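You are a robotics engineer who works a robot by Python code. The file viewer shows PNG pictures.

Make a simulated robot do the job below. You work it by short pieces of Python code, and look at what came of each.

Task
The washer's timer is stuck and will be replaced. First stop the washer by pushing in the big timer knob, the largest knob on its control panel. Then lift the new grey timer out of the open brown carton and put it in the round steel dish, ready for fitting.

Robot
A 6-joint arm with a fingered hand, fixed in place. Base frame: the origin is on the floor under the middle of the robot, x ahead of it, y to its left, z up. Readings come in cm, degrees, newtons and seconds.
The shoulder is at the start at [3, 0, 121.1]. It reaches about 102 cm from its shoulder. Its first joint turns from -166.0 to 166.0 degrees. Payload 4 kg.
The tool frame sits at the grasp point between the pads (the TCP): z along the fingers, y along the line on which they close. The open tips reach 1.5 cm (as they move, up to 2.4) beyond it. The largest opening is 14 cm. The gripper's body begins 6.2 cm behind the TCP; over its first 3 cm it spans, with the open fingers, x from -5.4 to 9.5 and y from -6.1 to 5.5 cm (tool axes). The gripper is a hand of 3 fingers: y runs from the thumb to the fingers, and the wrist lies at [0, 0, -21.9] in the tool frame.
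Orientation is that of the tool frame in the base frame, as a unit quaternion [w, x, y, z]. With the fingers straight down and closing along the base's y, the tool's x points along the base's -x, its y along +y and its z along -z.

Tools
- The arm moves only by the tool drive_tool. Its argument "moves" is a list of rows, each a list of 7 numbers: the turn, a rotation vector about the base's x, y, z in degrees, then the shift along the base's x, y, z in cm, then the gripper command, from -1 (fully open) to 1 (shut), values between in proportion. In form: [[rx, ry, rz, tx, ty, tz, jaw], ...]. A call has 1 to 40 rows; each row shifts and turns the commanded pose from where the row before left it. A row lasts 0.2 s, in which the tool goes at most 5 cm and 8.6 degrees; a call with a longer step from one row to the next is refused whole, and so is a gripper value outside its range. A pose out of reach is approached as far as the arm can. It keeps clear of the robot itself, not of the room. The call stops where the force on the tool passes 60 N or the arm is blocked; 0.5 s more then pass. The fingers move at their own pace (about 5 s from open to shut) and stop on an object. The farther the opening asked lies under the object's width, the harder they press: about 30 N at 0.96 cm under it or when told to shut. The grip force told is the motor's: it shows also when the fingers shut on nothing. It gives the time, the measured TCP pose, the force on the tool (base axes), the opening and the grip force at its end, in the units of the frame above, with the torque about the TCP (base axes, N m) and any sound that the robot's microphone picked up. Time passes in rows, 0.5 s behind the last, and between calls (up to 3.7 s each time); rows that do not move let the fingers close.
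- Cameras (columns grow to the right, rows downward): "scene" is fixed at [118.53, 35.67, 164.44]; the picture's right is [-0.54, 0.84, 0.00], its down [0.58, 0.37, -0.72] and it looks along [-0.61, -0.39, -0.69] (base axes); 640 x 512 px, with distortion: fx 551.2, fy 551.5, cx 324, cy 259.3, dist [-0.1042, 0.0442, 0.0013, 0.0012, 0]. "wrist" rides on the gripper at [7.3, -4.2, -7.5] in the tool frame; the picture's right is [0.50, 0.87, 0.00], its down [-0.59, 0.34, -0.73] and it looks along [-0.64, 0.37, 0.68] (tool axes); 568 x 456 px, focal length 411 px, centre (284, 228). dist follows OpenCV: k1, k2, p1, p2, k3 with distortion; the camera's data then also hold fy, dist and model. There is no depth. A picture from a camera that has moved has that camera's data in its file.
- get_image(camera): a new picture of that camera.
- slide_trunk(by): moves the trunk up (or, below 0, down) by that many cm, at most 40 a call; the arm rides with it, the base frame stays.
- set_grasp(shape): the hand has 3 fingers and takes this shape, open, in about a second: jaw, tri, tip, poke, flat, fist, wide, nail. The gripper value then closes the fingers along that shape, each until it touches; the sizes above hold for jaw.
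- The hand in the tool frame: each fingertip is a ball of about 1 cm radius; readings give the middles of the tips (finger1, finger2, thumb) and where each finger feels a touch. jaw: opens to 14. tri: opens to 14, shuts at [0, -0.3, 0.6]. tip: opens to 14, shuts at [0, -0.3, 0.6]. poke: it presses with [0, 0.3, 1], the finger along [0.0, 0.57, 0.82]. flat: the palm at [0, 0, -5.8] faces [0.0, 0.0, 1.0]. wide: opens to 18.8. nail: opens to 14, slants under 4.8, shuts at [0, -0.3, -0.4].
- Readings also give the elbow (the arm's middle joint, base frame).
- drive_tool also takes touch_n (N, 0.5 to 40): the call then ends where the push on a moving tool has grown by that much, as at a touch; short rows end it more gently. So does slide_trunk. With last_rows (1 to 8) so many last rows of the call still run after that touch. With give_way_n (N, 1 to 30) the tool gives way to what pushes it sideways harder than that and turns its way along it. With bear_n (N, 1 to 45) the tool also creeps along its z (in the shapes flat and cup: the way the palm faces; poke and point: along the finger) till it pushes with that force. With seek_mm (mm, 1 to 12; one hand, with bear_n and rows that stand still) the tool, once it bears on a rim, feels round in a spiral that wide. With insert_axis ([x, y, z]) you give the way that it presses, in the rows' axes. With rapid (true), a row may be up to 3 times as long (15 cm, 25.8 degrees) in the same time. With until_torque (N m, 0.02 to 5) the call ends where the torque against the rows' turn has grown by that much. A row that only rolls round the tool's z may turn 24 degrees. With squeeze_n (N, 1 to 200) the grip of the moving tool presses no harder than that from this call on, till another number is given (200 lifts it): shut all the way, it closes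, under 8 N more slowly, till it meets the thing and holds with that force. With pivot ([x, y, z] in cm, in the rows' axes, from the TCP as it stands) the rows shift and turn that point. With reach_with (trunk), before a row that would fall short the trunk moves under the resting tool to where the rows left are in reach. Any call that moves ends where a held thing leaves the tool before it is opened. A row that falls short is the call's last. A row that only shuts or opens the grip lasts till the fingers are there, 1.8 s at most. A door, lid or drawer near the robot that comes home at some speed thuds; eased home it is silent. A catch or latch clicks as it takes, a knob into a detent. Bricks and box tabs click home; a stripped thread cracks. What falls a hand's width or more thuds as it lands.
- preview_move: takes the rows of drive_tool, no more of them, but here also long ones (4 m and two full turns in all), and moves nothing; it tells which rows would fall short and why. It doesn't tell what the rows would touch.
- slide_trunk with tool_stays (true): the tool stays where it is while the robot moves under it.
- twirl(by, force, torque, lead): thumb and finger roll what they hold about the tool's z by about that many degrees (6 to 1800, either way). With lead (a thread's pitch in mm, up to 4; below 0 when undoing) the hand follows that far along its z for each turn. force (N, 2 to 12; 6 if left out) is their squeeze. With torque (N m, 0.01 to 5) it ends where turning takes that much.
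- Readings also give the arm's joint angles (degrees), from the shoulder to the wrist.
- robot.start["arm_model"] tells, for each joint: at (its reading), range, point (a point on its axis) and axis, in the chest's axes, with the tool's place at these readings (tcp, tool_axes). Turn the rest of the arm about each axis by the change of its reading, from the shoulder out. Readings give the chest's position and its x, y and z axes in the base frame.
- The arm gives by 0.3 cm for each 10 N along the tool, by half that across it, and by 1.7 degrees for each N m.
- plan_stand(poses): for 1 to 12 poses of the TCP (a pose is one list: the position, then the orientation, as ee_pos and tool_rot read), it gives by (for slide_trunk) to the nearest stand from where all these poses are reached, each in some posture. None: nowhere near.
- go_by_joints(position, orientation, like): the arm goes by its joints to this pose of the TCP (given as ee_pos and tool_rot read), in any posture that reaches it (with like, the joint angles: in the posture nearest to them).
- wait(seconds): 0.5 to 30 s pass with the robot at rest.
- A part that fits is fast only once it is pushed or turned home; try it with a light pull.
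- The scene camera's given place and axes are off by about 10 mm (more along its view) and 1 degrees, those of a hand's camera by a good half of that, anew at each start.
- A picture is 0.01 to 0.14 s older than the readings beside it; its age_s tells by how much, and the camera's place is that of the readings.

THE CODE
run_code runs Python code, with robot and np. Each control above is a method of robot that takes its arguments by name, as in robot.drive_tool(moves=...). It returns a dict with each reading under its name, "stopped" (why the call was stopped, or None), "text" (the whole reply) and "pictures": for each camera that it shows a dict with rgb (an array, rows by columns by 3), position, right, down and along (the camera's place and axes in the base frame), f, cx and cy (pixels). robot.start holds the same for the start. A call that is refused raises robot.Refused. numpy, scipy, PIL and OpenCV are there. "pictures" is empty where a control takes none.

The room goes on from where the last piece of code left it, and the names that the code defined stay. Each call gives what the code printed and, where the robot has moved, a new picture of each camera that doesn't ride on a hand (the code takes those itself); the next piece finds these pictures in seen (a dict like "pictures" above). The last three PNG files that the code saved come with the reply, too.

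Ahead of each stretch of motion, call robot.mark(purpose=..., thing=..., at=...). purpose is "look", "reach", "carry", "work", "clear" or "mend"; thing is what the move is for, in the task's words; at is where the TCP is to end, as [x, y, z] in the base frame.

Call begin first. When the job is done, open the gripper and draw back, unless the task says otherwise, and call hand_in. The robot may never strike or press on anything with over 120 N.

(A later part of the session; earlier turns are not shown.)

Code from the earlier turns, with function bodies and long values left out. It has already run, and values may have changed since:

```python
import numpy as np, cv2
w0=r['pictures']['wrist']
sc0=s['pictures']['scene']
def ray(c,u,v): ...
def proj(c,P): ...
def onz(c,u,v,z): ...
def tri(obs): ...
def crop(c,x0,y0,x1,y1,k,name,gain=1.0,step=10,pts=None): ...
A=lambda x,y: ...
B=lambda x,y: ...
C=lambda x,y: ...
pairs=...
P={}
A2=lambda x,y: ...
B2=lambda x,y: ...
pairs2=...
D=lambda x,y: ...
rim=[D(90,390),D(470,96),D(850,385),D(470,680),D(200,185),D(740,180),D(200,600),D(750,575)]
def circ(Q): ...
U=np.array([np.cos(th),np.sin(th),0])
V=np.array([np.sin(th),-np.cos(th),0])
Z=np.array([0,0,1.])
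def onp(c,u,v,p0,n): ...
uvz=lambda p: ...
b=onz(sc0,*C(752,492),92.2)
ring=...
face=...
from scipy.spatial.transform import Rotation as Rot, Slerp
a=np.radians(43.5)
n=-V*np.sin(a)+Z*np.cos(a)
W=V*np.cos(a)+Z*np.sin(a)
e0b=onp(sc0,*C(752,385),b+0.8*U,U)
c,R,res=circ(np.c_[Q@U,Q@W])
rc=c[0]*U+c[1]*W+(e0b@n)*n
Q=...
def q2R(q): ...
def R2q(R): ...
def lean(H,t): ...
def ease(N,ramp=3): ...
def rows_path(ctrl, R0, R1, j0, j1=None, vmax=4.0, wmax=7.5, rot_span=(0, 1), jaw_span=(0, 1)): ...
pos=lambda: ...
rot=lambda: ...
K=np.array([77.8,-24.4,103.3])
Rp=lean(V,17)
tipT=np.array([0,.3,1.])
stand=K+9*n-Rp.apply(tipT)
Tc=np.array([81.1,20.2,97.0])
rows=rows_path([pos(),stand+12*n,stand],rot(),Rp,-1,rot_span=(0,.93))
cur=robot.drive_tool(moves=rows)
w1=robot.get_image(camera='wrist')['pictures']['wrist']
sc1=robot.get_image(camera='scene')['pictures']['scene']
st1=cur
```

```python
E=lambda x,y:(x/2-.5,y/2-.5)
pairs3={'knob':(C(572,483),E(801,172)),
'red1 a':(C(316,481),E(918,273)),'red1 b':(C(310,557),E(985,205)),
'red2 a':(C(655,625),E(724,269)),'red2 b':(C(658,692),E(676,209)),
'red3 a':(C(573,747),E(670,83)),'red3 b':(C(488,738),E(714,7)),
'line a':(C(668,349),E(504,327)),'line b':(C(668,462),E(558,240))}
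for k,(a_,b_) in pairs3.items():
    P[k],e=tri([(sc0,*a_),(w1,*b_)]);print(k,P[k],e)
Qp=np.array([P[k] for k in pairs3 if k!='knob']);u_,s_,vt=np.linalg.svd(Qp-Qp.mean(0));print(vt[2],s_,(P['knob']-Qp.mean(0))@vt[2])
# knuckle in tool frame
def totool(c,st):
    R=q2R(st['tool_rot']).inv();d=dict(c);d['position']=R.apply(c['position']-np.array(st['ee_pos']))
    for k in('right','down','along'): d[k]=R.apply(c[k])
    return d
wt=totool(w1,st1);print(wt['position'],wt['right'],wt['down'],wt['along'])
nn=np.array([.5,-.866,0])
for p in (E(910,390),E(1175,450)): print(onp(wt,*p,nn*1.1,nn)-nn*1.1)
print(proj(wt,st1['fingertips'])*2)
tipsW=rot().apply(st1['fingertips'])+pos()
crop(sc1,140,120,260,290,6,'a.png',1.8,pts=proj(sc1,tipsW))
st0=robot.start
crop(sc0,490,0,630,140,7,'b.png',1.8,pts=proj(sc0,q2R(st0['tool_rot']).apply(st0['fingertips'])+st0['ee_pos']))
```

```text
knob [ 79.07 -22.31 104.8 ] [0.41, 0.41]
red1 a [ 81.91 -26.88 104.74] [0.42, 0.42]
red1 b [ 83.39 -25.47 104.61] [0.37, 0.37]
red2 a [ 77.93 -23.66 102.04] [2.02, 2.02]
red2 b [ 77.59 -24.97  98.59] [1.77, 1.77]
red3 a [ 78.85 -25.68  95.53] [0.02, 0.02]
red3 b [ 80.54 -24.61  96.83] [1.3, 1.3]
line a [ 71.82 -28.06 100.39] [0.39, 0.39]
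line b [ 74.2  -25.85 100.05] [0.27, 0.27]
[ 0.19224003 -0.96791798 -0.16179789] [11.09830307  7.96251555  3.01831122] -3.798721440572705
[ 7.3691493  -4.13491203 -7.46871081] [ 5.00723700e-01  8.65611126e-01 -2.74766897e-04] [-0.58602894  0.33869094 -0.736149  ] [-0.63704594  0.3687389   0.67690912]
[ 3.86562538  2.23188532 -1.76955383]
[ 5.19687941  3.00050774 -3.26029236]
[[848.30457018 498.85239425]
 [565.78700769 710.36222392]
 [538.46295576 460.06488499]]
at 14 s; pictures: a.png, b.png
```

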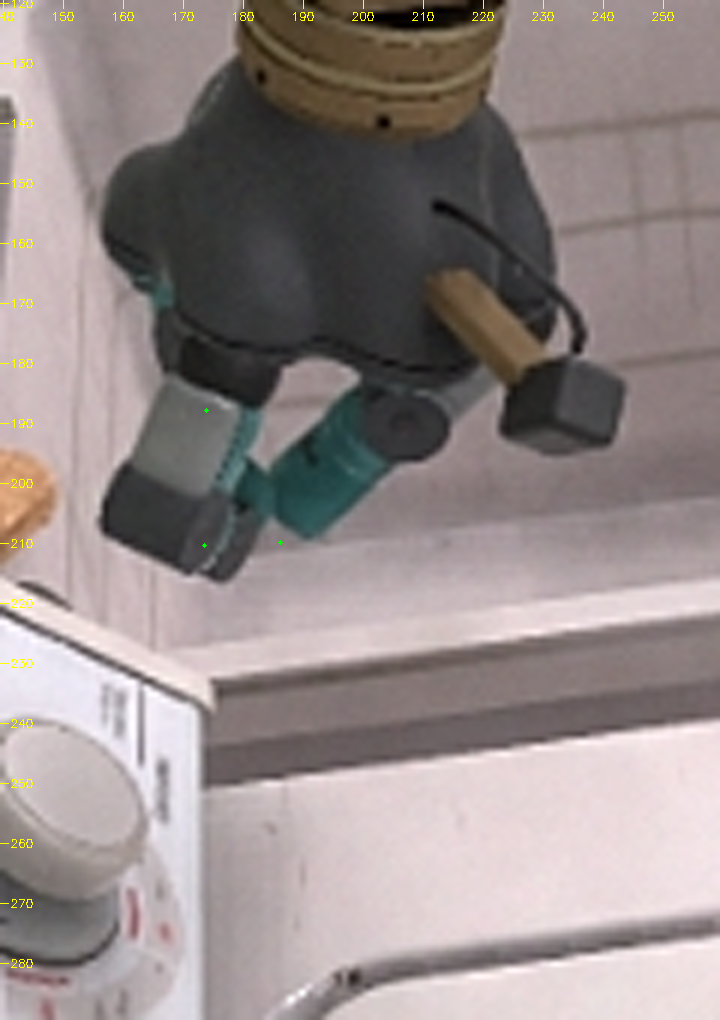

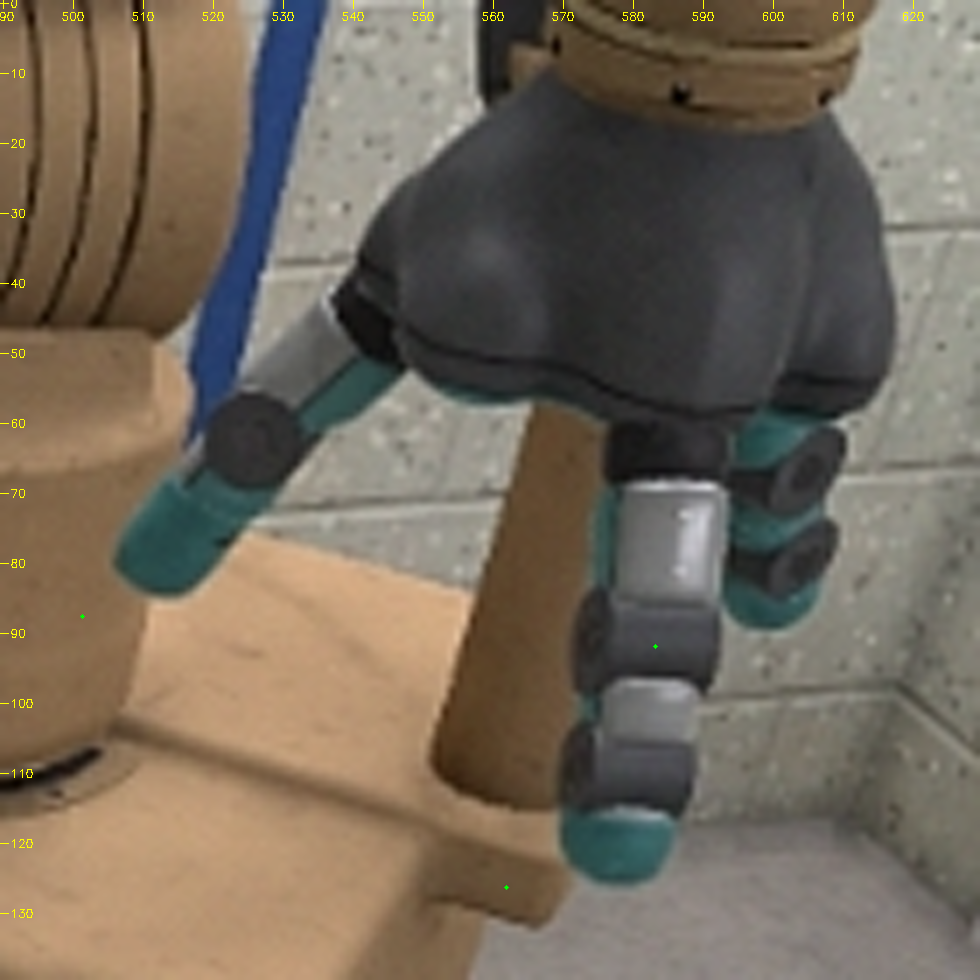

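```python
from scipy.optimize import least_squares
pairs3['red2 a']=(C(655,625),E(670,83));pairs3['red2 b']=(C(658,692),E(714,7));pairs3.pop('red3 a',None);pairs3.pop('red3 b',None)
def adj(c,x):
    M=np.c_[c['right'],c['down'],c['along']];M2=M@Rot.from_rotvec(x[3:6],degrees=True).as_matrix()
    d=dict(c);d['position']=c['position']+M@x[:3];d['right'],d['down'],d['along']=M2.T;return d
cams={'s':sc0,'w0':w0,'w1':w1}
obs={}
for k,(a_,b_) in {**pairs,**pairs2}.items(): obs[k]=[('s',a_),('w0',b_)]
for k in('h1','h2'): obs.pop(k)
for k,(a_,b_) in pairs3.items(): obs[k]=[('s',a_),('w1',b_)]
tw=lambda st:q2R(st['tool_rot']).apply(st['fingertips'])+st['ee_pos']
F=lambda x,y:(490+x/7-.5,y/7-.5);G=lambda x,y:(140+x/6-.5,120+y/6-.5)
known=[('s',F(770,585),tw(st0)[0],1.2),('s',F(617,835),tw(st0)[1],1.2),('s',F(161,553),tw(st0)[2],1.2),('s',G(305,507),tw(st1)[2],1.2),
('w1',E(525,462),tw(st1)[2],6),('w1',E(540,733),tw(st1)[1],6)]
def solve():
    names=list(obs);X0=np.array([tri([(cams[c],*uv) for c,uv in obs[k]])[0] for k in names])
    def f(x):
        cc={k:adj(c,x[:6] if k[0]=='s' else x[6:12]) for k,c in cams.items()};X=x[12:].reshape(-1,3)
        r=[x[:6]/np.array([.7,.7,1.2,.7,.7,.7]),x[6:12]/np.array([.4,.4,.6,.4,.4,.4])]
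        for k,p in zip(names,X):
            for c,uv in obs[k]: r.append((proj(cc[c],p)[0]-uv)/(0.6 if c=='s' else 0.8 if c=='w0' else 1.5))
        for c,uv,p,sg in known: r.append((proj(cc[c],p)[0]-uv)/sg)
        return np.concatenate(r)
    so=least_squares(f,np.r_[np.zeros(12),X0.ravel()],loss='soft_l1')
    print('cam',so.x[:12].round(2),'cost',round(so.cost,1),'known res',so.fun[-2*len(known):].round(1))
    return so.x[:6],so.x[6:12],dict(zip(names,so.x[12:].reshape(-1,3)))
xs,xw,PP=solve()
for k,v in PP.items(): print(k,v.round(2),uvz(v))
Qp=np.array([PP[k] for k in pairs3 if k!='knob']);u_,s_,vt=np.linalg.svd(Qp-Qp.mean(0));print(vt[2],s_,(PP['knob']-Qp.mean(0))@vt[2])
```

```text
cam [-0.07 -0.03  2.14 -0.58 -0.63 -0.39  0.28 -0.02  0.3   0.06 -0.34 -0.07] cost 8.8 known res [-0.7  0.3 -0.5 -0.3  1.3  0.1 -0.3 -1.2 -0.2  0.1  1.1 -1.1]
motor top [78.52 18.78 99.21] [69.6  40.92 99.21]
flapfar L tip [78.55  8.84 98.32] [62.73 48.1  98.32]
flapnear R tip [84.69 30.8  98.31] [82.38 36.53 98.31]
flapnear L tip [92.64 22.82 98.36] [82.58 47.79 98.36]
rim near R [82.68 29.02 95.42] [79.7  36.43 95.42]
rim far R [72.36 18.79 95.43] [65.17 36.64 95.43]
rim far L [80.5  10.48 95.38] [65.27 48.26 95.38]
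timer top near R [82.26 24.75 97.8 ] [76.43 39.21 97.8 ]
timer top far L [80.87 14.79 97.8 ] [68.53 45.42 97.8 ]
timer top near L [86.61 20.43 97.79] [76.57 45.34 97.79]
timer base near R [82.18 25.06 94.01] [76.59 38.93 94.01]
label near L [84.33 22.14 97.97] [76.12 42.52 97.97]
label near R [82.31 24.23 97.97] [76.11 39.62 97.97]
label far R [79.35 21.29 98.  ] [71.93 39.68 98.  ]
smudge [52.99 23.2  91.8 ] [54.27 20.03 91.8 ]
sm2 [51.31 20.66 91.79] [51.3  20.69 91.79]
knob [ 79.54 -23.11 103.61] [ 41.29  71.8  103.61]
red1 a [ 82.4  -27.54 103.79] [ 40.28  76.97 103.79]
red1 b [ 83.9  -26.07 103.7 ] [ 42.38  76.96 103.7 ]
red2 a [ 78.28 -23.66  98.42] [40.   71.33 98.42]
red2 b [ 79.62 -22.24  98.37] [41.95 71.24 98.37]
line a [ 71.7  -29.97  98.17] [30.89 71.31 98.17]
line b [ 74.3  -27.4   98.09] [34.54 71.27 98.09]
[-0.49008804  0.48142259  0.72666774] [12.0042951   6.69721443  0.09706679] 3.442926970210298
at 14 s; pictures: none, as the robot has not moved
```

```python
K=PP['knob'];n=np.array([-.484,.489,.726]);n/=np.linalg.norm(n)
ball=np.array([.05,-.36,.02]);contact=K+n-Rp.apply(ball)
pre=contact+1.2*n
rows=rows_path([pos(),pre+2.5*n,pre],rot(),Rp,-1,vmax=2.0)
print(robot.preview_move(moves=rows+[[0,0,0,*(-3.5*n),-1]])['text'])
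robot.mark(purpose='reach',thing='big timer knob',at=pre.tolist())
cur=robot.drive_tool(moves=rows);print(cur['text'])
w2=robot.get_image(camera='wrist')['pictures']['wrist'];st2=cur
sc2=robot.get_image(camera='scene')['pictures']['scene']
crop(w2,0,0,568,456,2,'a.png',1.4,40,pts=proj(adj(w2,xw),[K]))
crop(sc2,80,190,200,310,8,'b.png',1.3)
```

```text
every row is in reach
fingertips at the last pose, as now bent (base frame): [[83.4, -22.7, 105.2], [79.1, -26.9, 105.2], [80.3, -23.7, 102.7]]
t: 18.3
ee_pos: [78.62, -22.33, 105.4]
tool_rot: [0.137, 0.917, 0.37, 0.053]
force: [0.4, 0.8, -0.8]
torque: [0.0, -0.01, 0.01]
gripper_width: 0.0
gripper_force: 0.1
shape: poke
fingertips: [[3.01, 1.84, -1.87], [-2.99, 1.82, -1.79], [0.05, -0.36, 0.02]]
joint angles: [13.9, 61.8, 0.0, 110.6, -9.4, 76.0, 33.4]
elbow: [34.05, -7.75, 138.31]
joints allow a turn about the tool's z of: [130.0, -200.0]
trunk travel left (down, up): [-21.0, 38.0]
chest position: [0.02, 0.0, 121.09]
chest axes: [[1.0, 0.0, -0.0004], [0.0, 1.0, 0.0], [0.0004, 0.0, 1.0]]
at 19 s; pictures: scene, a.png, b.png
```

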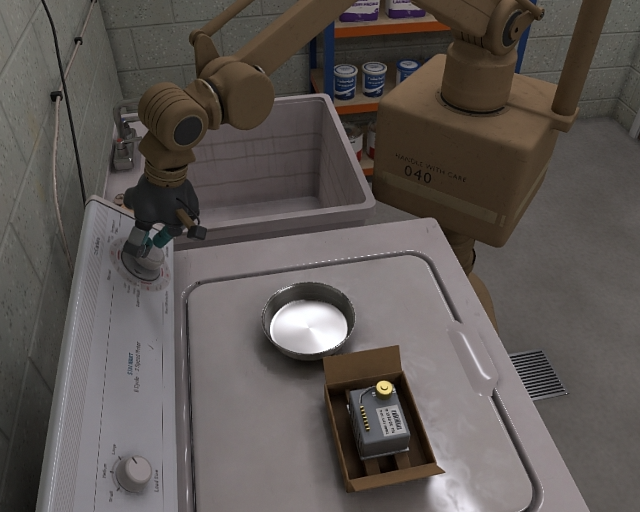

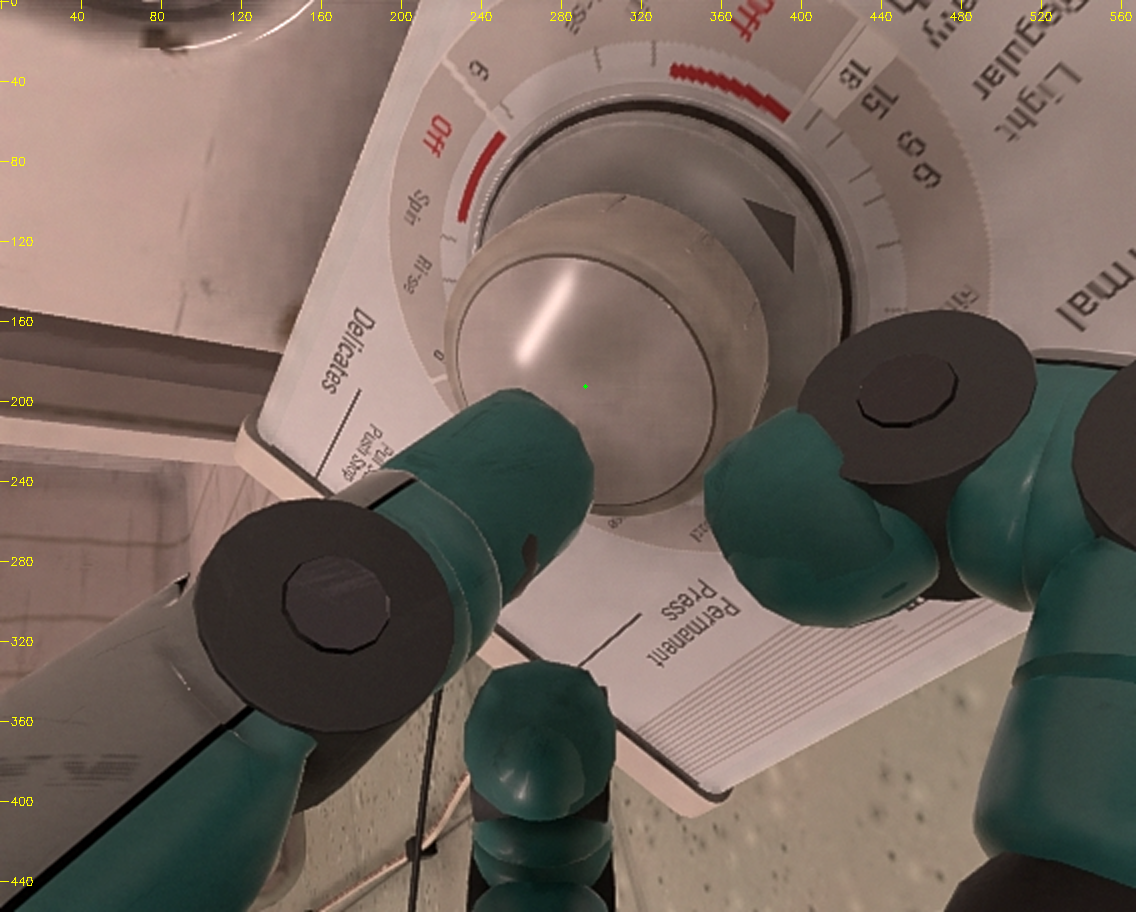

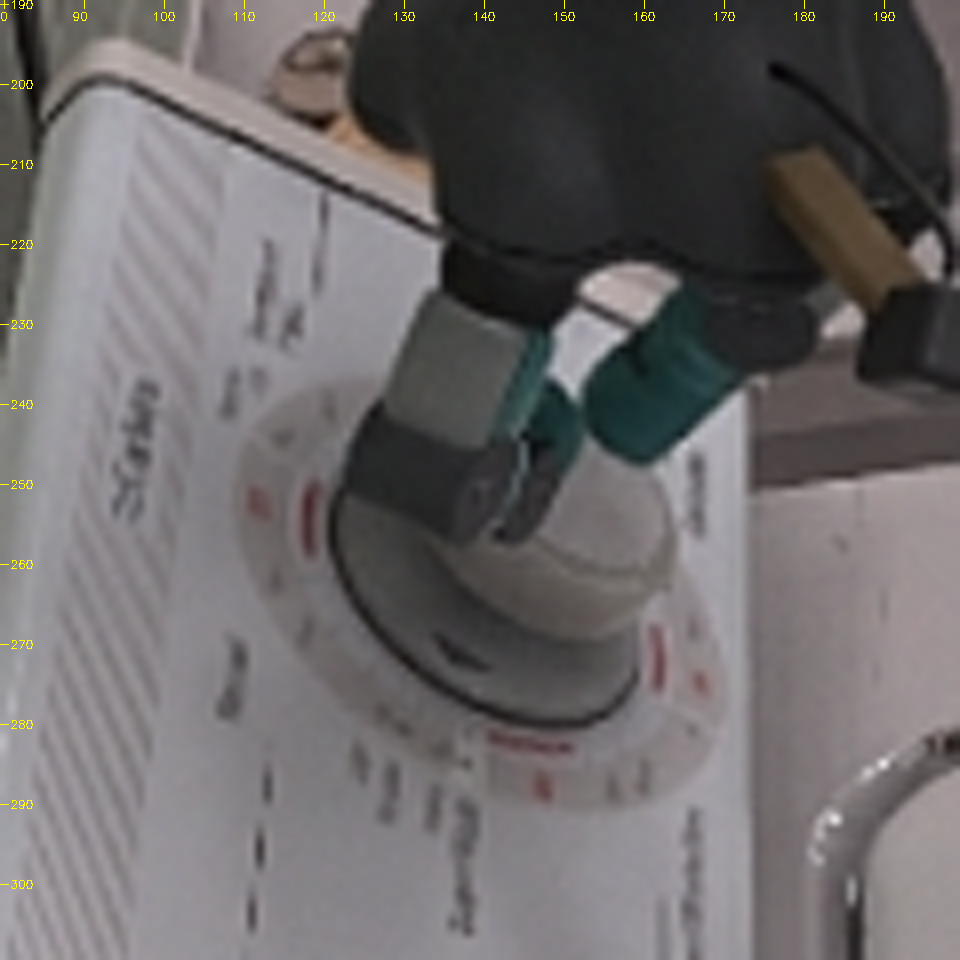

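```python
robot.mark(purpose='work',thing='big timer knob',at=(contact-1.0*n).tolist())
cur=robot.drive_tool(moves=[[0,0,0,*(-0.4*n),-1]]*2+[[0,0,0,*(-0.22*n),-1]]*11,touch_n=18);print(cur['text'])
print('depth',(contact-pos())@n,'force',np.array(cur['force'])@n)
w3=robot.get_image(camera='wrist')['pictures']['wrist'];st3=cur
sc3=robot.get_image(camera='scene')['pictures']['scene']
crop(w3,0,0,568,456,2,'a.png',1.4,40)
crop(sc3,80,190,200,310,8,'b.png',1.5)
```

```text
t: 22.8
ee_pos: [79.57, -23.24, 104.0]
tool_rot: [0.133, 0.917, 0.372, 0.053]
force: [-4.2, 5.4, 5.4]
torque: [0.11, 0.07, 0.05]
gripper_width: 0.0
gripper_force: 0.0
shape: poke
fingertips: [[3.01, 1.84, -1.87], [-2.99, 1.82, -1.79], [0.05, -0.36, 0.02]]
touch: [-, -, [0.52, -0.41, 1.32]]
joint angles: [14.5, 65.6, 0.0, 109.2, -8.9, 76.2, 32.5]
elbow: [34.89, -8.4, 136.1]
joints allow a turn about the tool's z of: [140.0, -200.0]
trunk travel left (down, up): [-21.0, 38.0]
chest position: [-0.05, 0.06, 121.09]
chest axes: [[1.0, -0.0002, 0.0004], [0.0002, 1.0, -0.0006], [-0.0004, 0.0006, 1.0]]
heard: click
stopped in row 13: the force on the tool changed by as much as was asked; the commanded pose now lies on the row's line, as far along as the tool got
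depth 0.6517765680093823 force 8.591854165372364
at 23 s; pictures: scene, a.png, b.png
```

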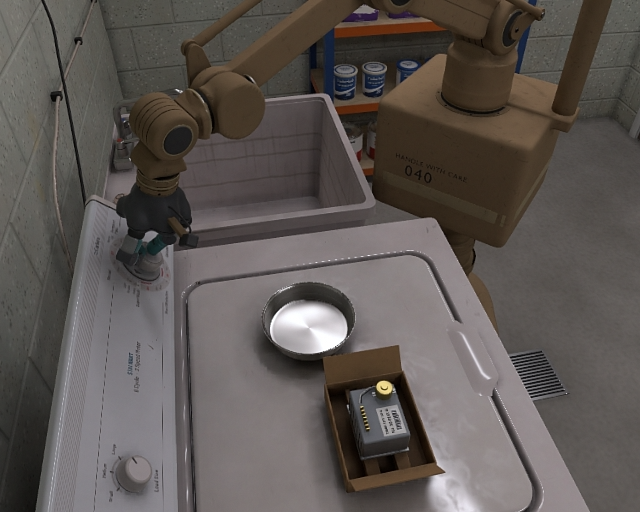

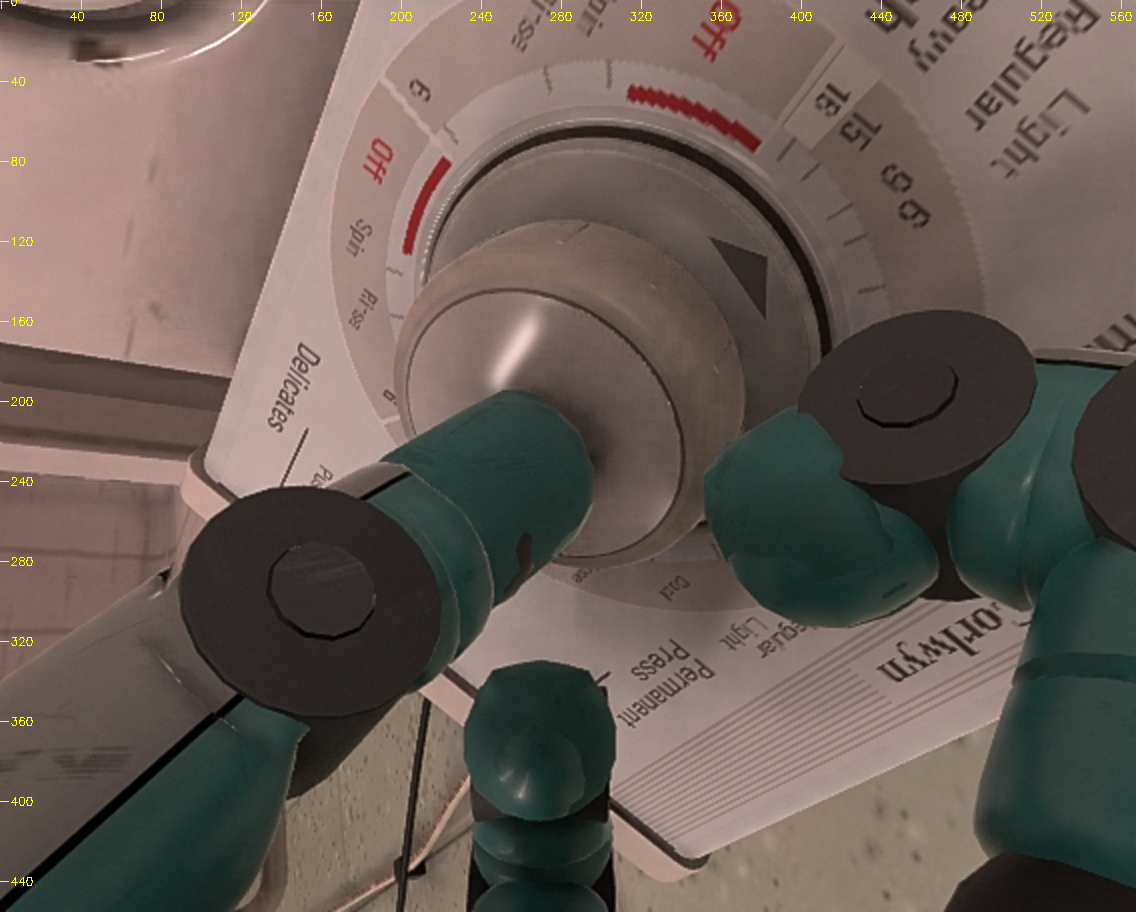

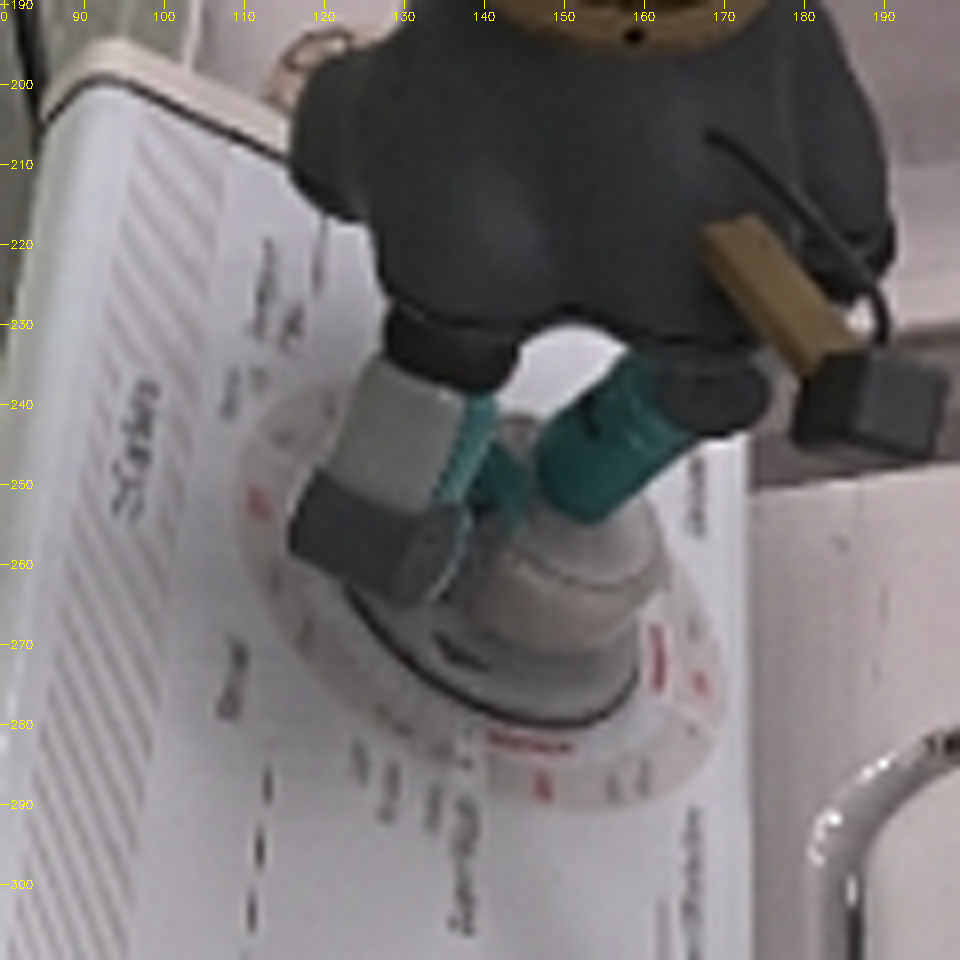

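```python
s_=adj(sc0,xs)
print((proj(s_,K-n)-proj(s_,K))*8)
crop(sc2,125,235,175,285,16,'a.png',2.0,5)
crop(sc3,125,235,175,285,16,'b.png',2.0,5)
Wv=np.cross(n,U);Wv/=np.linalg.norm(Wv);Uv=np.cross(Wv,n)
f2=[E(*p) for p in [(456,355),(475,292),(560,255),(650,287),(700,345),(715,410),(690,475),(620,505)]]
f3=[E(*p) for p in [(407,385),(435,320),(518,289),(600,312),(660,370),(683,450),(660,520),(590,557)]]
f1=[E(*p) for p in [(697,175),(730,97),(805,67),(880,97),(906,165),(875,245),(795,277),(725,248)]]
for nm,w,f in(('w1',w1,f1),('w2',w2,f2),('w3',w3,f3)):
    for h in (0,-.3,-.6,-.9):
        Q=np.array([onp(adj(w,xw),*p,K+h*n,n)-K for p in f]);print(nm,h,circ(np.c_[Q@Uv,Q@Wv])[:2])
```

```text
[[-26.60856373  31.23043362]]
w1 0 (array([-0.14,  0.02]), np.float64(2.14))
w1 -0.3 (array([-0.23,  0.02]), np.float64(2.18))
w1 -0.6 (array([-0.32,  0.01]), np.float64(2.21))
w1 -0.9 (array([-0.41,  0.01]), np.float64(2.25))
w2 0 (array([-0.14,  0.05]), np.float64(2.16))
w2 -0.3 (array([-0.37,  0.05]), np.float64(2.22))
w2 -0.6 (array([-0.59,  0.06]), np.float64(2.29))
w2 -0.9 (array([-0.81,  0.07]), np.float64(2.35))
w3 0 (array([0.33, 0.08]), np.float64(2.01))
w3 -0.3 (array([0.07, 0.09]), np.float64(2.09))
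w3 -0.6 (array([-0.18,  0.1 ]), np.float64(2.16))
w3 -0.9 (array([-0.44,  0.12]), np.float64(2.23))
at 23 s; pictures: a.png, b.png
```

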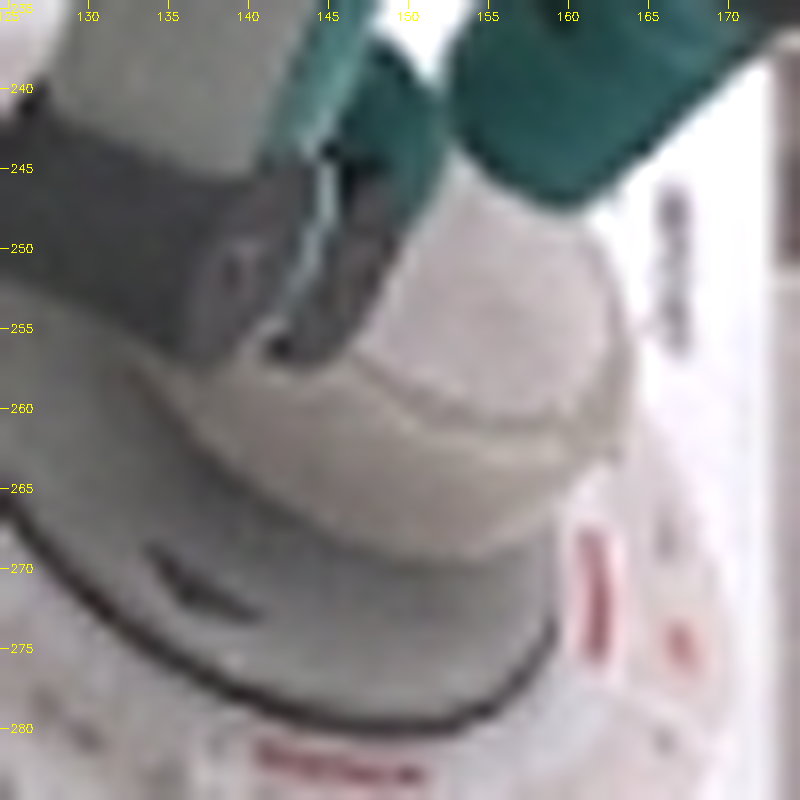

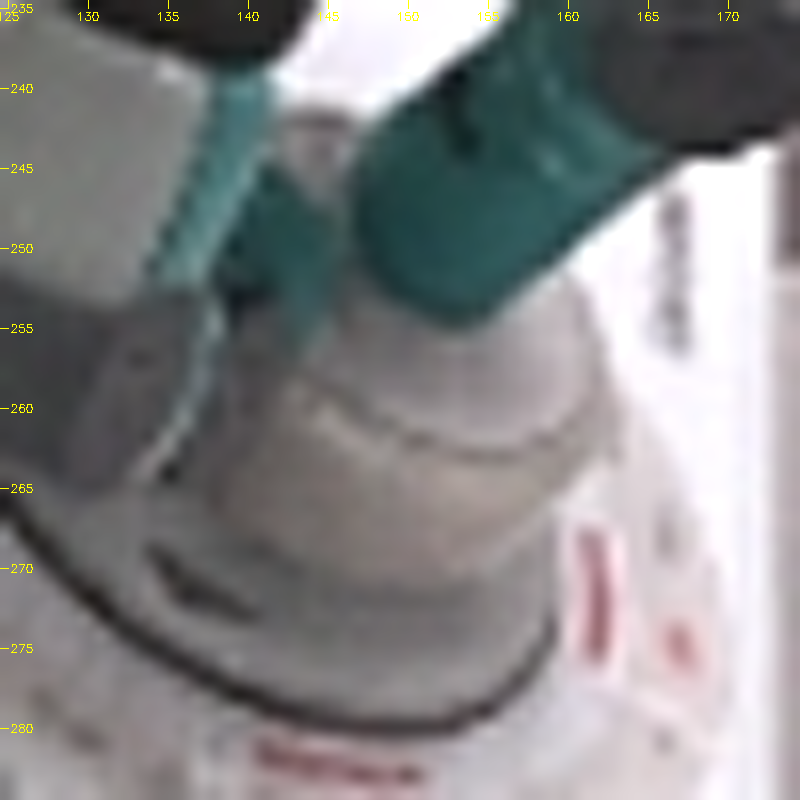

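```python
back=contact+8*n+1.0*U
robot.mark(purpose='clear',thing='big timer knob',at=back.tolist())
cur=robot.drive_tool(moves=rows_path([pos(),pos()+4*n,back],Rp,Rp,-1,vmax=2.6));print(cur['text'])
w4=robot.get_image(camera='wrist')['pictures']['wrist'];st4=cur
sc4=robot.get_image(camera='scene')['pictures']['scene']
crop(w4,0,0,568,456,2,'a.png',1.4,40,pts=proj(adj(w4,xw),[K,K-.55*n]))
crop(sc4,80,190,200,310,8,'b.png',1.3,pts=face)
UV=lambda u,v,z:u*U+v*V+z*Z
for t in (13,14,15):
    Rg=lean(U,t);g=UV(71.9,42.3,96.9);pg=g-Rg.apply([0,0,7.])
    rows=rows_path([pos(),UV(52,48,113),pg-Rg.apply([0,0,9.]),pg],rot(),Rg,-1,-.31,rot_span=(0,.9))
    print(t,robot.preview_move(moves=rows+[[0,0,0,*(g-pg),-.31]])['text'])
```

```text
t: 24.3
ee_pos: [76.39, -18.37, 109.97]
tool_rot: [0.138, 0.916, 0.372, 0.052]
force: [-0.5, -0.7, -0.8]
torque: [-0.01, -0.01, 0.01]
gripper_width: 0.0
gripper_force: 0.0
shape: poke
fingertips: [[3.01, 1.84, -1.87], [-2.99, 1.82, -1.79], [0.05, -0.36, 0.02]]
joint angles: [11.3, 52.7, 0.0, 111.1, -10.1, 76.3, 35.8]
elbow: [31.51, -5.43, 143.03]
joints allow a turn about the tool's z of: [130.0, -200.0]
trunk travel left (down, up): [-21.0, 38.0]
chest position: [0.01, 0.01, 121.09]
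chest axes: [[1.0, 0.0, -0.0002], [0.0, 1.0, -0.0001], [0.0002, 0.0001, 1.0]]
13 every row is in reach
fingertips at the last pose, as now bent (base frame): [[80.0, 22.5, 99.2], [84.2, 18.1, 99.2], [80.9, 19.2, 96.9]]
14 every row is in reach
fingertips at the last pose, as now bent (base frame): [[80.0, 22.4, 99.2], [84.1, 18.1, 99.2], [80.9, 19.2, 96.9]]
15 every row is in reach
fingertips at the last pose, as now bent (base frame): [[80.0, 22.4, 99.3], [84.1, 18.1, 99.2], [80.9, 19.2, 96.9]]
at 24 s; pictures: scene, a.png, b.png
```

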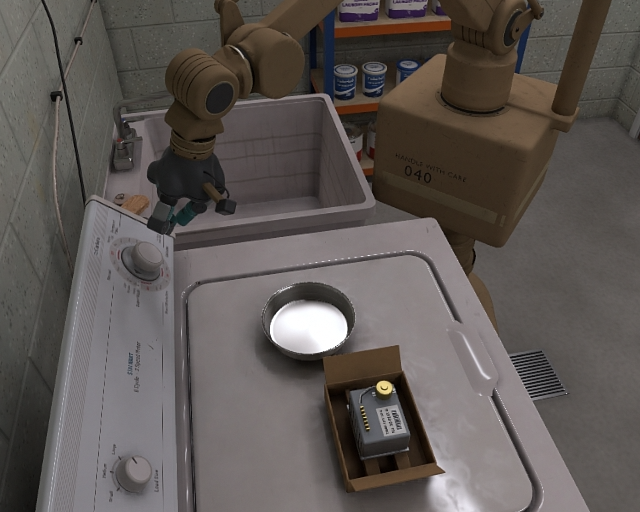

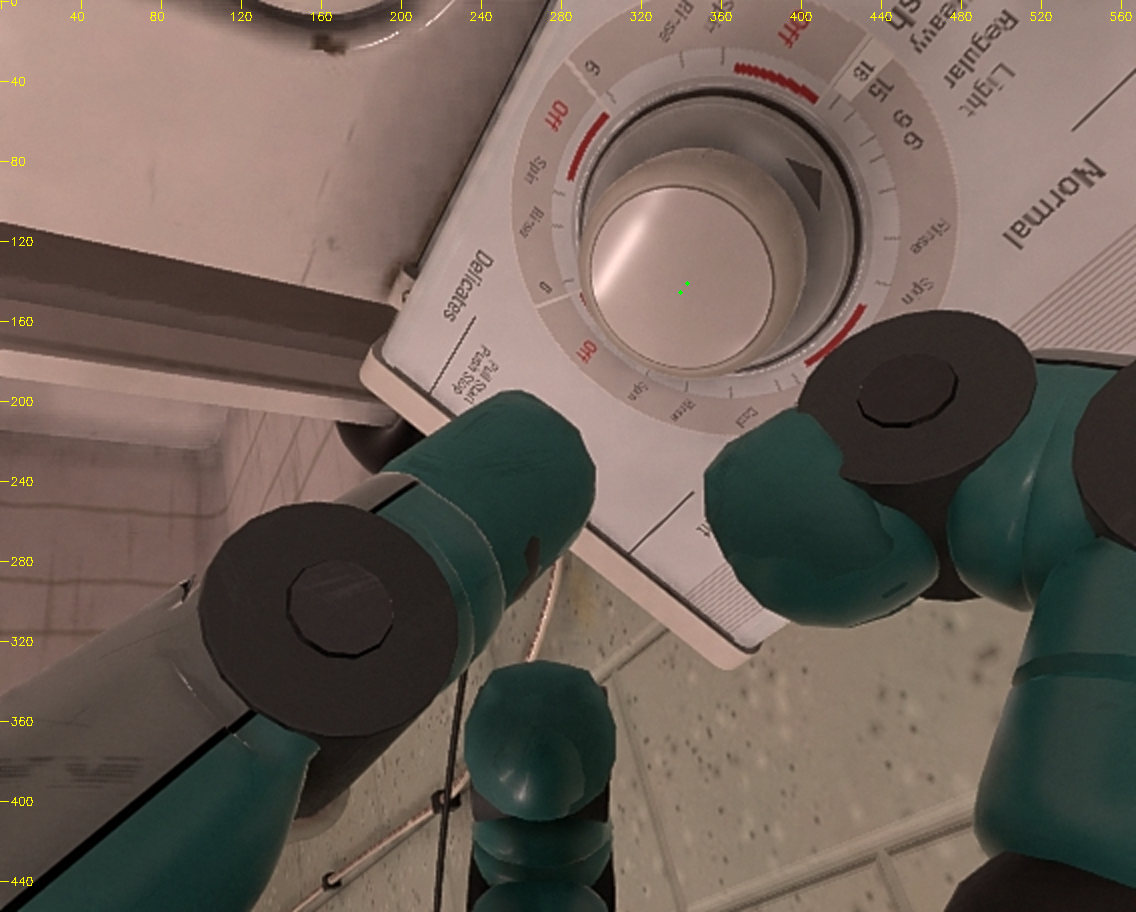

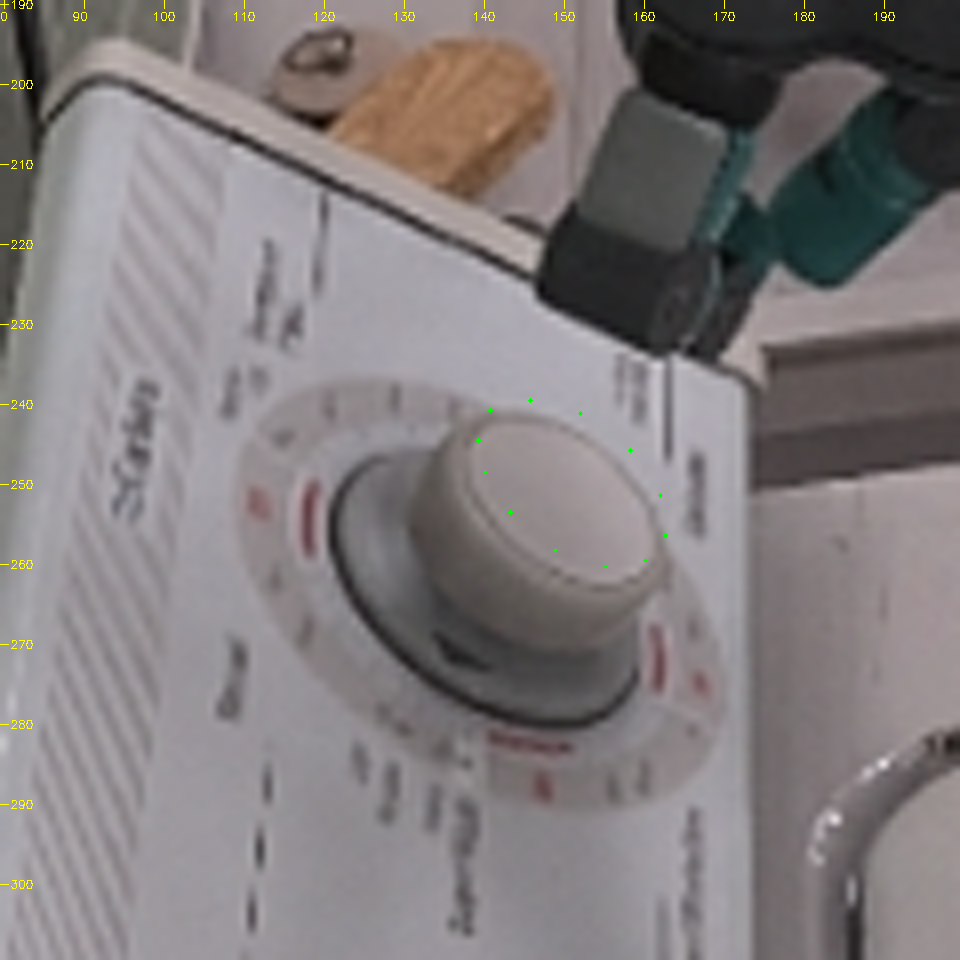

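```python
Rg=lean(U,13.5);g=UV(71.9,42.3,96.9);pg=g+np.array([0,0,7.5])-1.2*U
robot.mark(purpose='reach',thing='new grey timer',at=pg.tolist())
cur=robot.set_grasp(shape='jaw')
JO=-.31
rows=rows_path([pos(),UV(52,48,113),pg-Rg.apply([0,0,9.]),pg],rot(),Rg,-1,JO,rot_span=(0,.9),jaw_span=(0,.7))
cur=robot.drive_tool(moves=rows);print(cur['text'])
w5=robot.get_image(camera='wrist')['pictures']['wrist'];st5=cur
sc5=robot.get_image(camera='scene')['pictures']['scene']
crop(w5,0,0,568,456,2,'a.png',1.6,40,pts=proj(adj(w5,xw),[PP[k] for k in pairs]))
crop(sc5,300,280,470,500,5,'b.png',1.6,pts=proj(s_,tw(cur)))
print([uvz(p) for p in tw(cur)])
```

```text
t: 29.0
ee_pos: [80.39, 18.56, 104.47]
tool_rot: [0.046, 0.391, 0.913, 0.109]
force: [-0.4, 0.1, 0.5]
torque: [0.04, -0.01, -0.02]
gripper_width: 9.16
gripper_force: 0.1
shape: jaw
fingertips: [[4.93, 2.81, 0.58], [-4.93, 2.79, 0.55], [-0.03, -5.61, 0.52]]
joint angles: [-11.6, 65.4, 0.0, 108.1, 7.4, 78.6, -32.8]
elbow: [35.45, 6.54, 136.31]
joints allow a turn about the tool's z of: [200.0, -140.0]
trunk travel left (down, up): [-21.0, 38.0]
chest position: [0.02, 0.01, 121.09]
chest axes: [[1.0, 0.0, -0.0004], [0.0, 1.0, -0.0001], [0.0004, 0.0001, 1.0]]
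[array([ 73.68,  37.45, 104.57]), array([ 73.61,  47.31, 104.58]), array([ 65.46,  42.37, 102.65])]
at 29 s; pictures: scene, a.png, b.png
```

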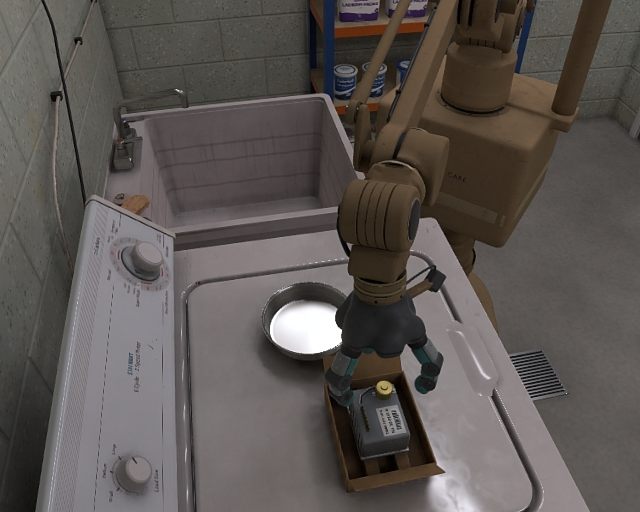

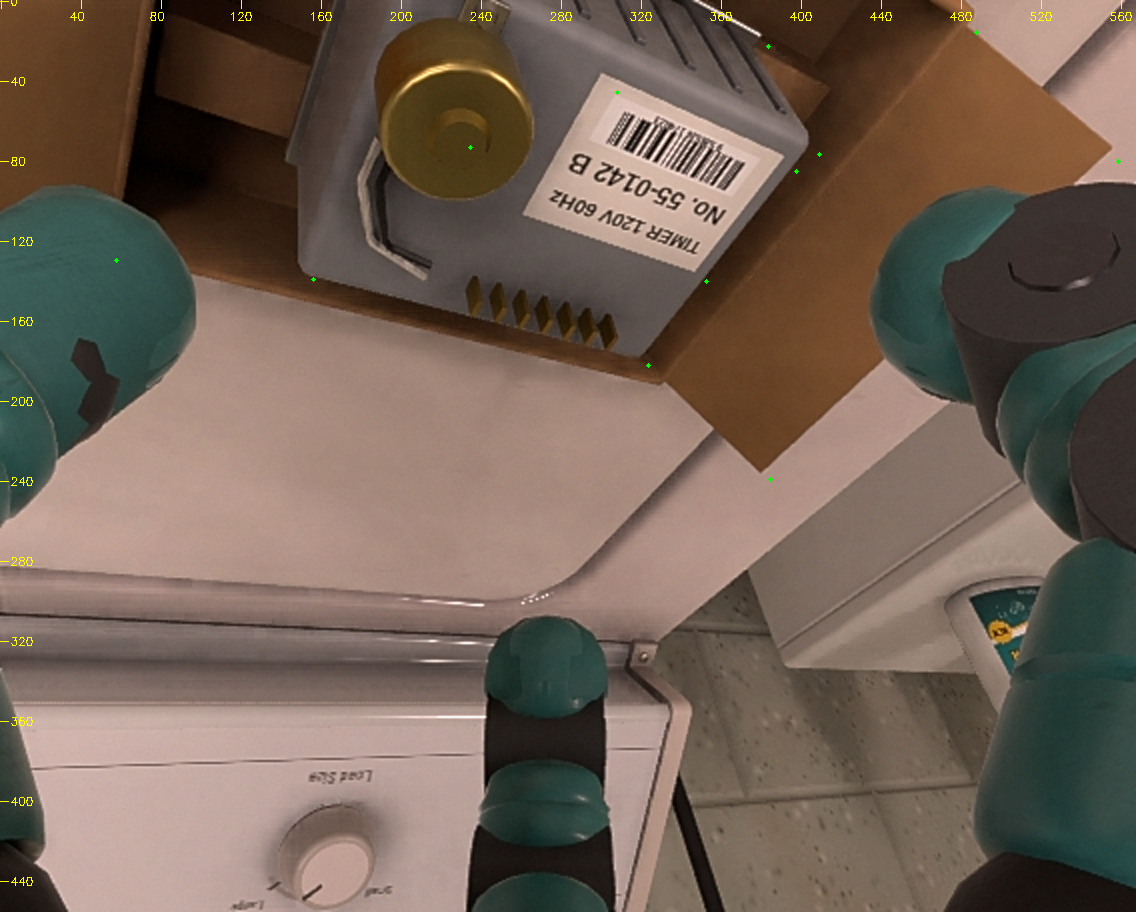

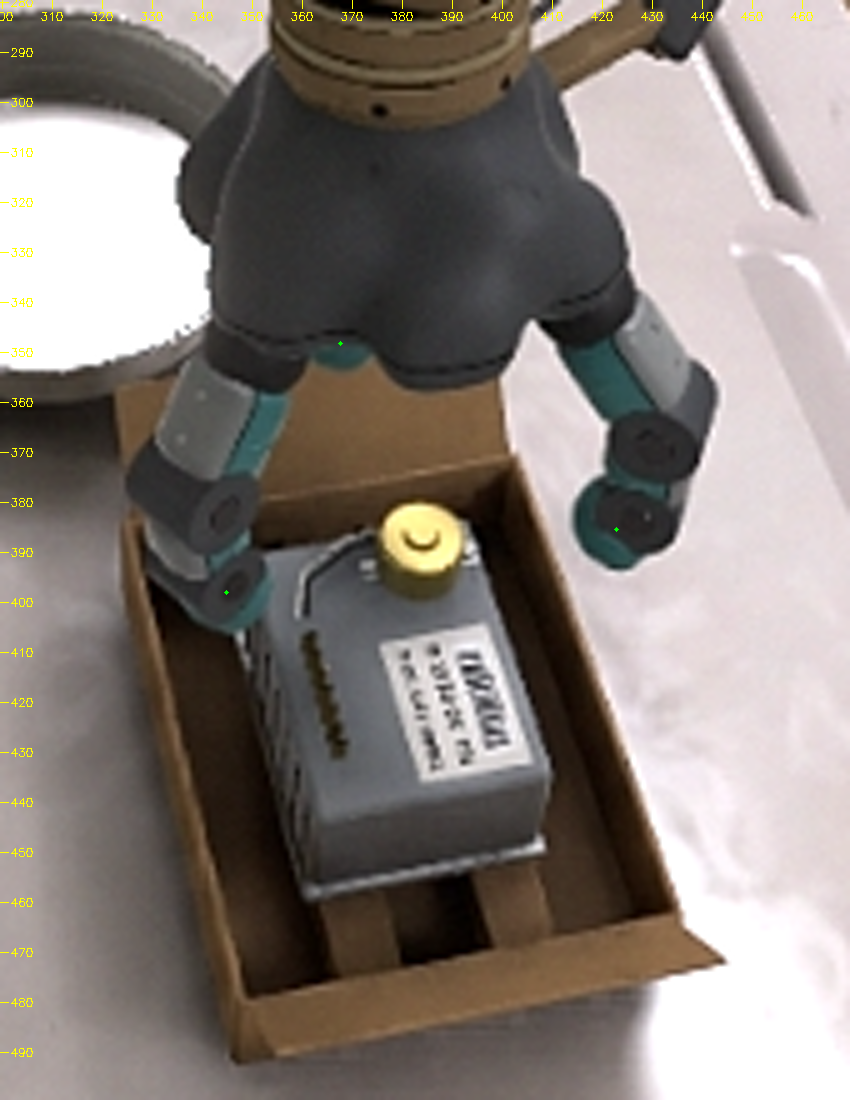

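```python
cams['w5']=w5
for k,p in {'label far R':(602,73),'label near R':(784,155),'label near L':(695,271),'flapnear R tip':(1112,147),'flapnear L tip':(761,473),'timer top near R':(808,140),'timer top near L':(640,357),'timer top far L':(301,271),'motor top':(458,134),'rim near R':(966,22)}.items():
    obs[k]=[o for o in obs[k] if o[0]!='w5']+[('w5',E(*p))]
obs['label far L']=[('s',A(461,512)),('w5',E(523,214))]
obs['rim near L']=[('s',A(272,1018)),('w5',E(664,383))]
H=lambda x,y:(300+x/5-.5,280+y/5-.5)
known=known[:6]+[('s',H(614,528),tw(st5)[0],1.2),('s',H(231,592),tw(st5)[1],1.2),('w5',E(547,672),tw(st5)[1],5)]
xs,xw,PP=solve();s_=adj(sc0,xs)
for k,v in PP.items(): print(k,uvz(v))
a5=adj(w5,xw)
print('far rim inner',uvz(onz(a5,*E(143,5),95.6)),uvz(onz(a5,*E(124,195),95.6)))
print('base far L',uvz(tri([(a5,*E(287,160)),(s_,*A(275,500))])[0]))
print('box bottom',[uvz(onz(adj(w0,xw),*B(682,115),z)) for z in (91.6,92,92.4)],[uvz(onz(s_,*A(258,1104),z)) for z in (91.6,92,92.4)])
wr=[B(152,10),B(147,80),B(125,135),B(70,175),B(5,197)]
for z in (94.5,95,95.5,96):
    c,R,res=circ([onz(s_,*p,z) for p in rim]);print(z,c,uvz(np.r_[c,z]),R,[round(np.linalg.norm(onz(adj(w0,xw),*p,z)[:2]-c),2) for p in wr])
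fl=[D(160,470),D(200,345),D(310,262),D(430,238),D(620,262),D(740,350),D(782,470)]
for z in (92,92.4): print(circ([onz(s_,*p,z) for p in fl]))
```

```text
cam [-0.13 -0.02  2.14 -0.59 -0.6  -0.42  0.37  0.01  0.42  0.36 -0.42 -0.04] cost 11.9 known res [-0.6  0.2 -0.4 -0.3  1.4  0.  -0.3 -1.4 -0.8  0.3  0.6 -0.6  0.5  0.1
 -0.7 -0.1  0.8 -0.7]
motor top [69.5  40.87 98.97]
flapfar L tip [62.59 48.06 98.07]
flapnear R tip [82.27 36.43 98.  ]
flapnear L tip [82.44 47.79 98.01]
rim near R [79.59 36.38 95.11]
rim far R [65.04 36.58 95.18]
rim far L [65.13 48.24 95.11]
timer top near R [76.29 39.13 97.48]
timer top far L [68.4  45.4  97.54]
timer top near L [76.44 45.29 97.48]
timer base near R [76.47 38.87 93.7 ]
label near L [75.98 42.48 97.66]
label near R [75.95 39.53 97.62]
label far R [71.75 39.6  97.66]
smudge [54.15 19.96 91.62]
sm2 [51.18 20.62 91.62]
knob [ 41.34  71.81 103.62]
red1 a [ 40.32  76.98 103.76]
red1 b [ 42.41  76.96 103.68]
red2 a [40.08 71.34 98.45]
red2 b [42.01 71.25 98.39]
line a [31.07 71.28 98.24]
line b [34.68 71.25 98.15]
label far L [71.75 42.56 97.71]
rim near L [79.78 47.91 95.12]
far rim inner [65.06 42.5  95.6 ] [65.28 46.3  95.6 ]
base far L [68.31 45.47 93.66]
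box bottom [array([64.98, 36.59, 91.6 ]), array([64.63, 36.25, 92.  ]), array([64.29, 35.91, 92.4 ])] [array([79.86, 48.12, 91.6 ]), array([80.02, 48.16, 92.  ]), array([80.18, 48.21, 92.4 ])]
94.5 [70.75  0.89] [51.6  48.42 94.5 ] 7.65 [np.float64(7.63), np.float64(8.13), np.float64(8.79), np.float64(9.33), np.float64(9.78)]
95 [71.09  1.14] [52.01 48.47 95.  ] 7.59 [np.float64(7.56), np.float64(7.77), np.float64(8.2), np.float64(8.53), np.float64(8.84)]
95.5 [71.43  1.39] [52.43 48.53 95.5 ] 7.53 [np.float64(7.62), np.float64(7.53), np.float64(7.7), np.float64(7.8), np.float64(7.95)]
96 [71.77  1.63] [52.84 48.59 96.  ] 7.48 [np.float64(7.81), np.float64(7.43), np.float64(7.33), np.float64(7.16), np.float64(7.11)]
(array([71.14,  1.06]), np.float64(6.42), array([-0.11,  0.12,  0.12, -0.13, -0.05,  0.03,  0.04]))
(array([71.4 ,  1.25]), np.float64(6.38), array([-0.11,  0.11,  0.12, -0.13, -0.05,  0.03,  0.04]))
at 29 s; pictures: none, as the robot has not moved
```

```python
g=UV(71.85,42.27,96.45);JG=-.24
mid=g+np.array([0,0,4.0])-0.1*U
rows=rows_path([pos(),mid+[0,0,2.],mid,g],rot(),Rg,JO,JG,vmax=.9,jaw_span=(0,.1))
print(len(rows),robot.preview_move(moves=rows)['text'])
robot.mark(purpose='reach',thing='new grey timer',at=g.tolist())
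cur=robot.drive_tool(moves=rows,touch_n=5);print(cur['text'])
w6=robot.get_image(camera='wrist')['pictures']['wrist'];st6=cur
sc6=robot.get_image(camera='scene')['pictures']['scene']
crop(w6,0,0,568,456,2,'a.png',1.6,40,pts=proj(adj(w6,xw),[PP[k] for k in pairs]))
crop(sc6,300,300,470,500,5,'b.png',1.6,pts=proj(s_,tw(cur)))
print(uvz(pos()),[uvz(p) for p in tw(cur)])
```

```text
12 every row is in reach
fingertips at the last pose, as now bent (base frame): [[79.6, 24.9, 96.6], [86.4, 17.8, 96.6], [77.1, 15.6, 94.7]]
t: 33.0
ee_pos: [80.68, 19.35, 96.53]
tool_rot: [0.044, 0.387, 0.915, 0.107]
force: [0.6, 0.9, 3.1]
torque: [-0.12, 0.16, -0.01]
gripper_width: 8.54
gripper_force: 0.0
shape: jaw
fingertips: [[4.58, 2.74, 0.61], [-4.57, 2.66, 0.63], [-0.01, -5.28, 0.53]]
touch: [-, -, [-0.02, -6.57, 0.25]]
joint angles: [-12.0, 74.0, 0.0, 113.2, 7.3, 78.8, -32.8]
elbow: [37.18, 7.43, 131.23]
joints allow a turn about the tool's z of: [200.0, -140.0]
trunk travel left (down, up): [-21.0, 38.0]
chest position: [0.01, 0.02, 121.1]
chest axes: [[1.0, 0.0001, -0.0002], [-0.0001, 1.0, -0.0002], [0.0002, 0.0002, 1.0]]
[71.55 42.   96.53] [array([74.34, 37.41, 96.58]), array([74.31, 46.56, 96.52]), array([66.53, 42.03, 94.8 ])]
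at 33 s; pictures: scene, a.png, b.png
```

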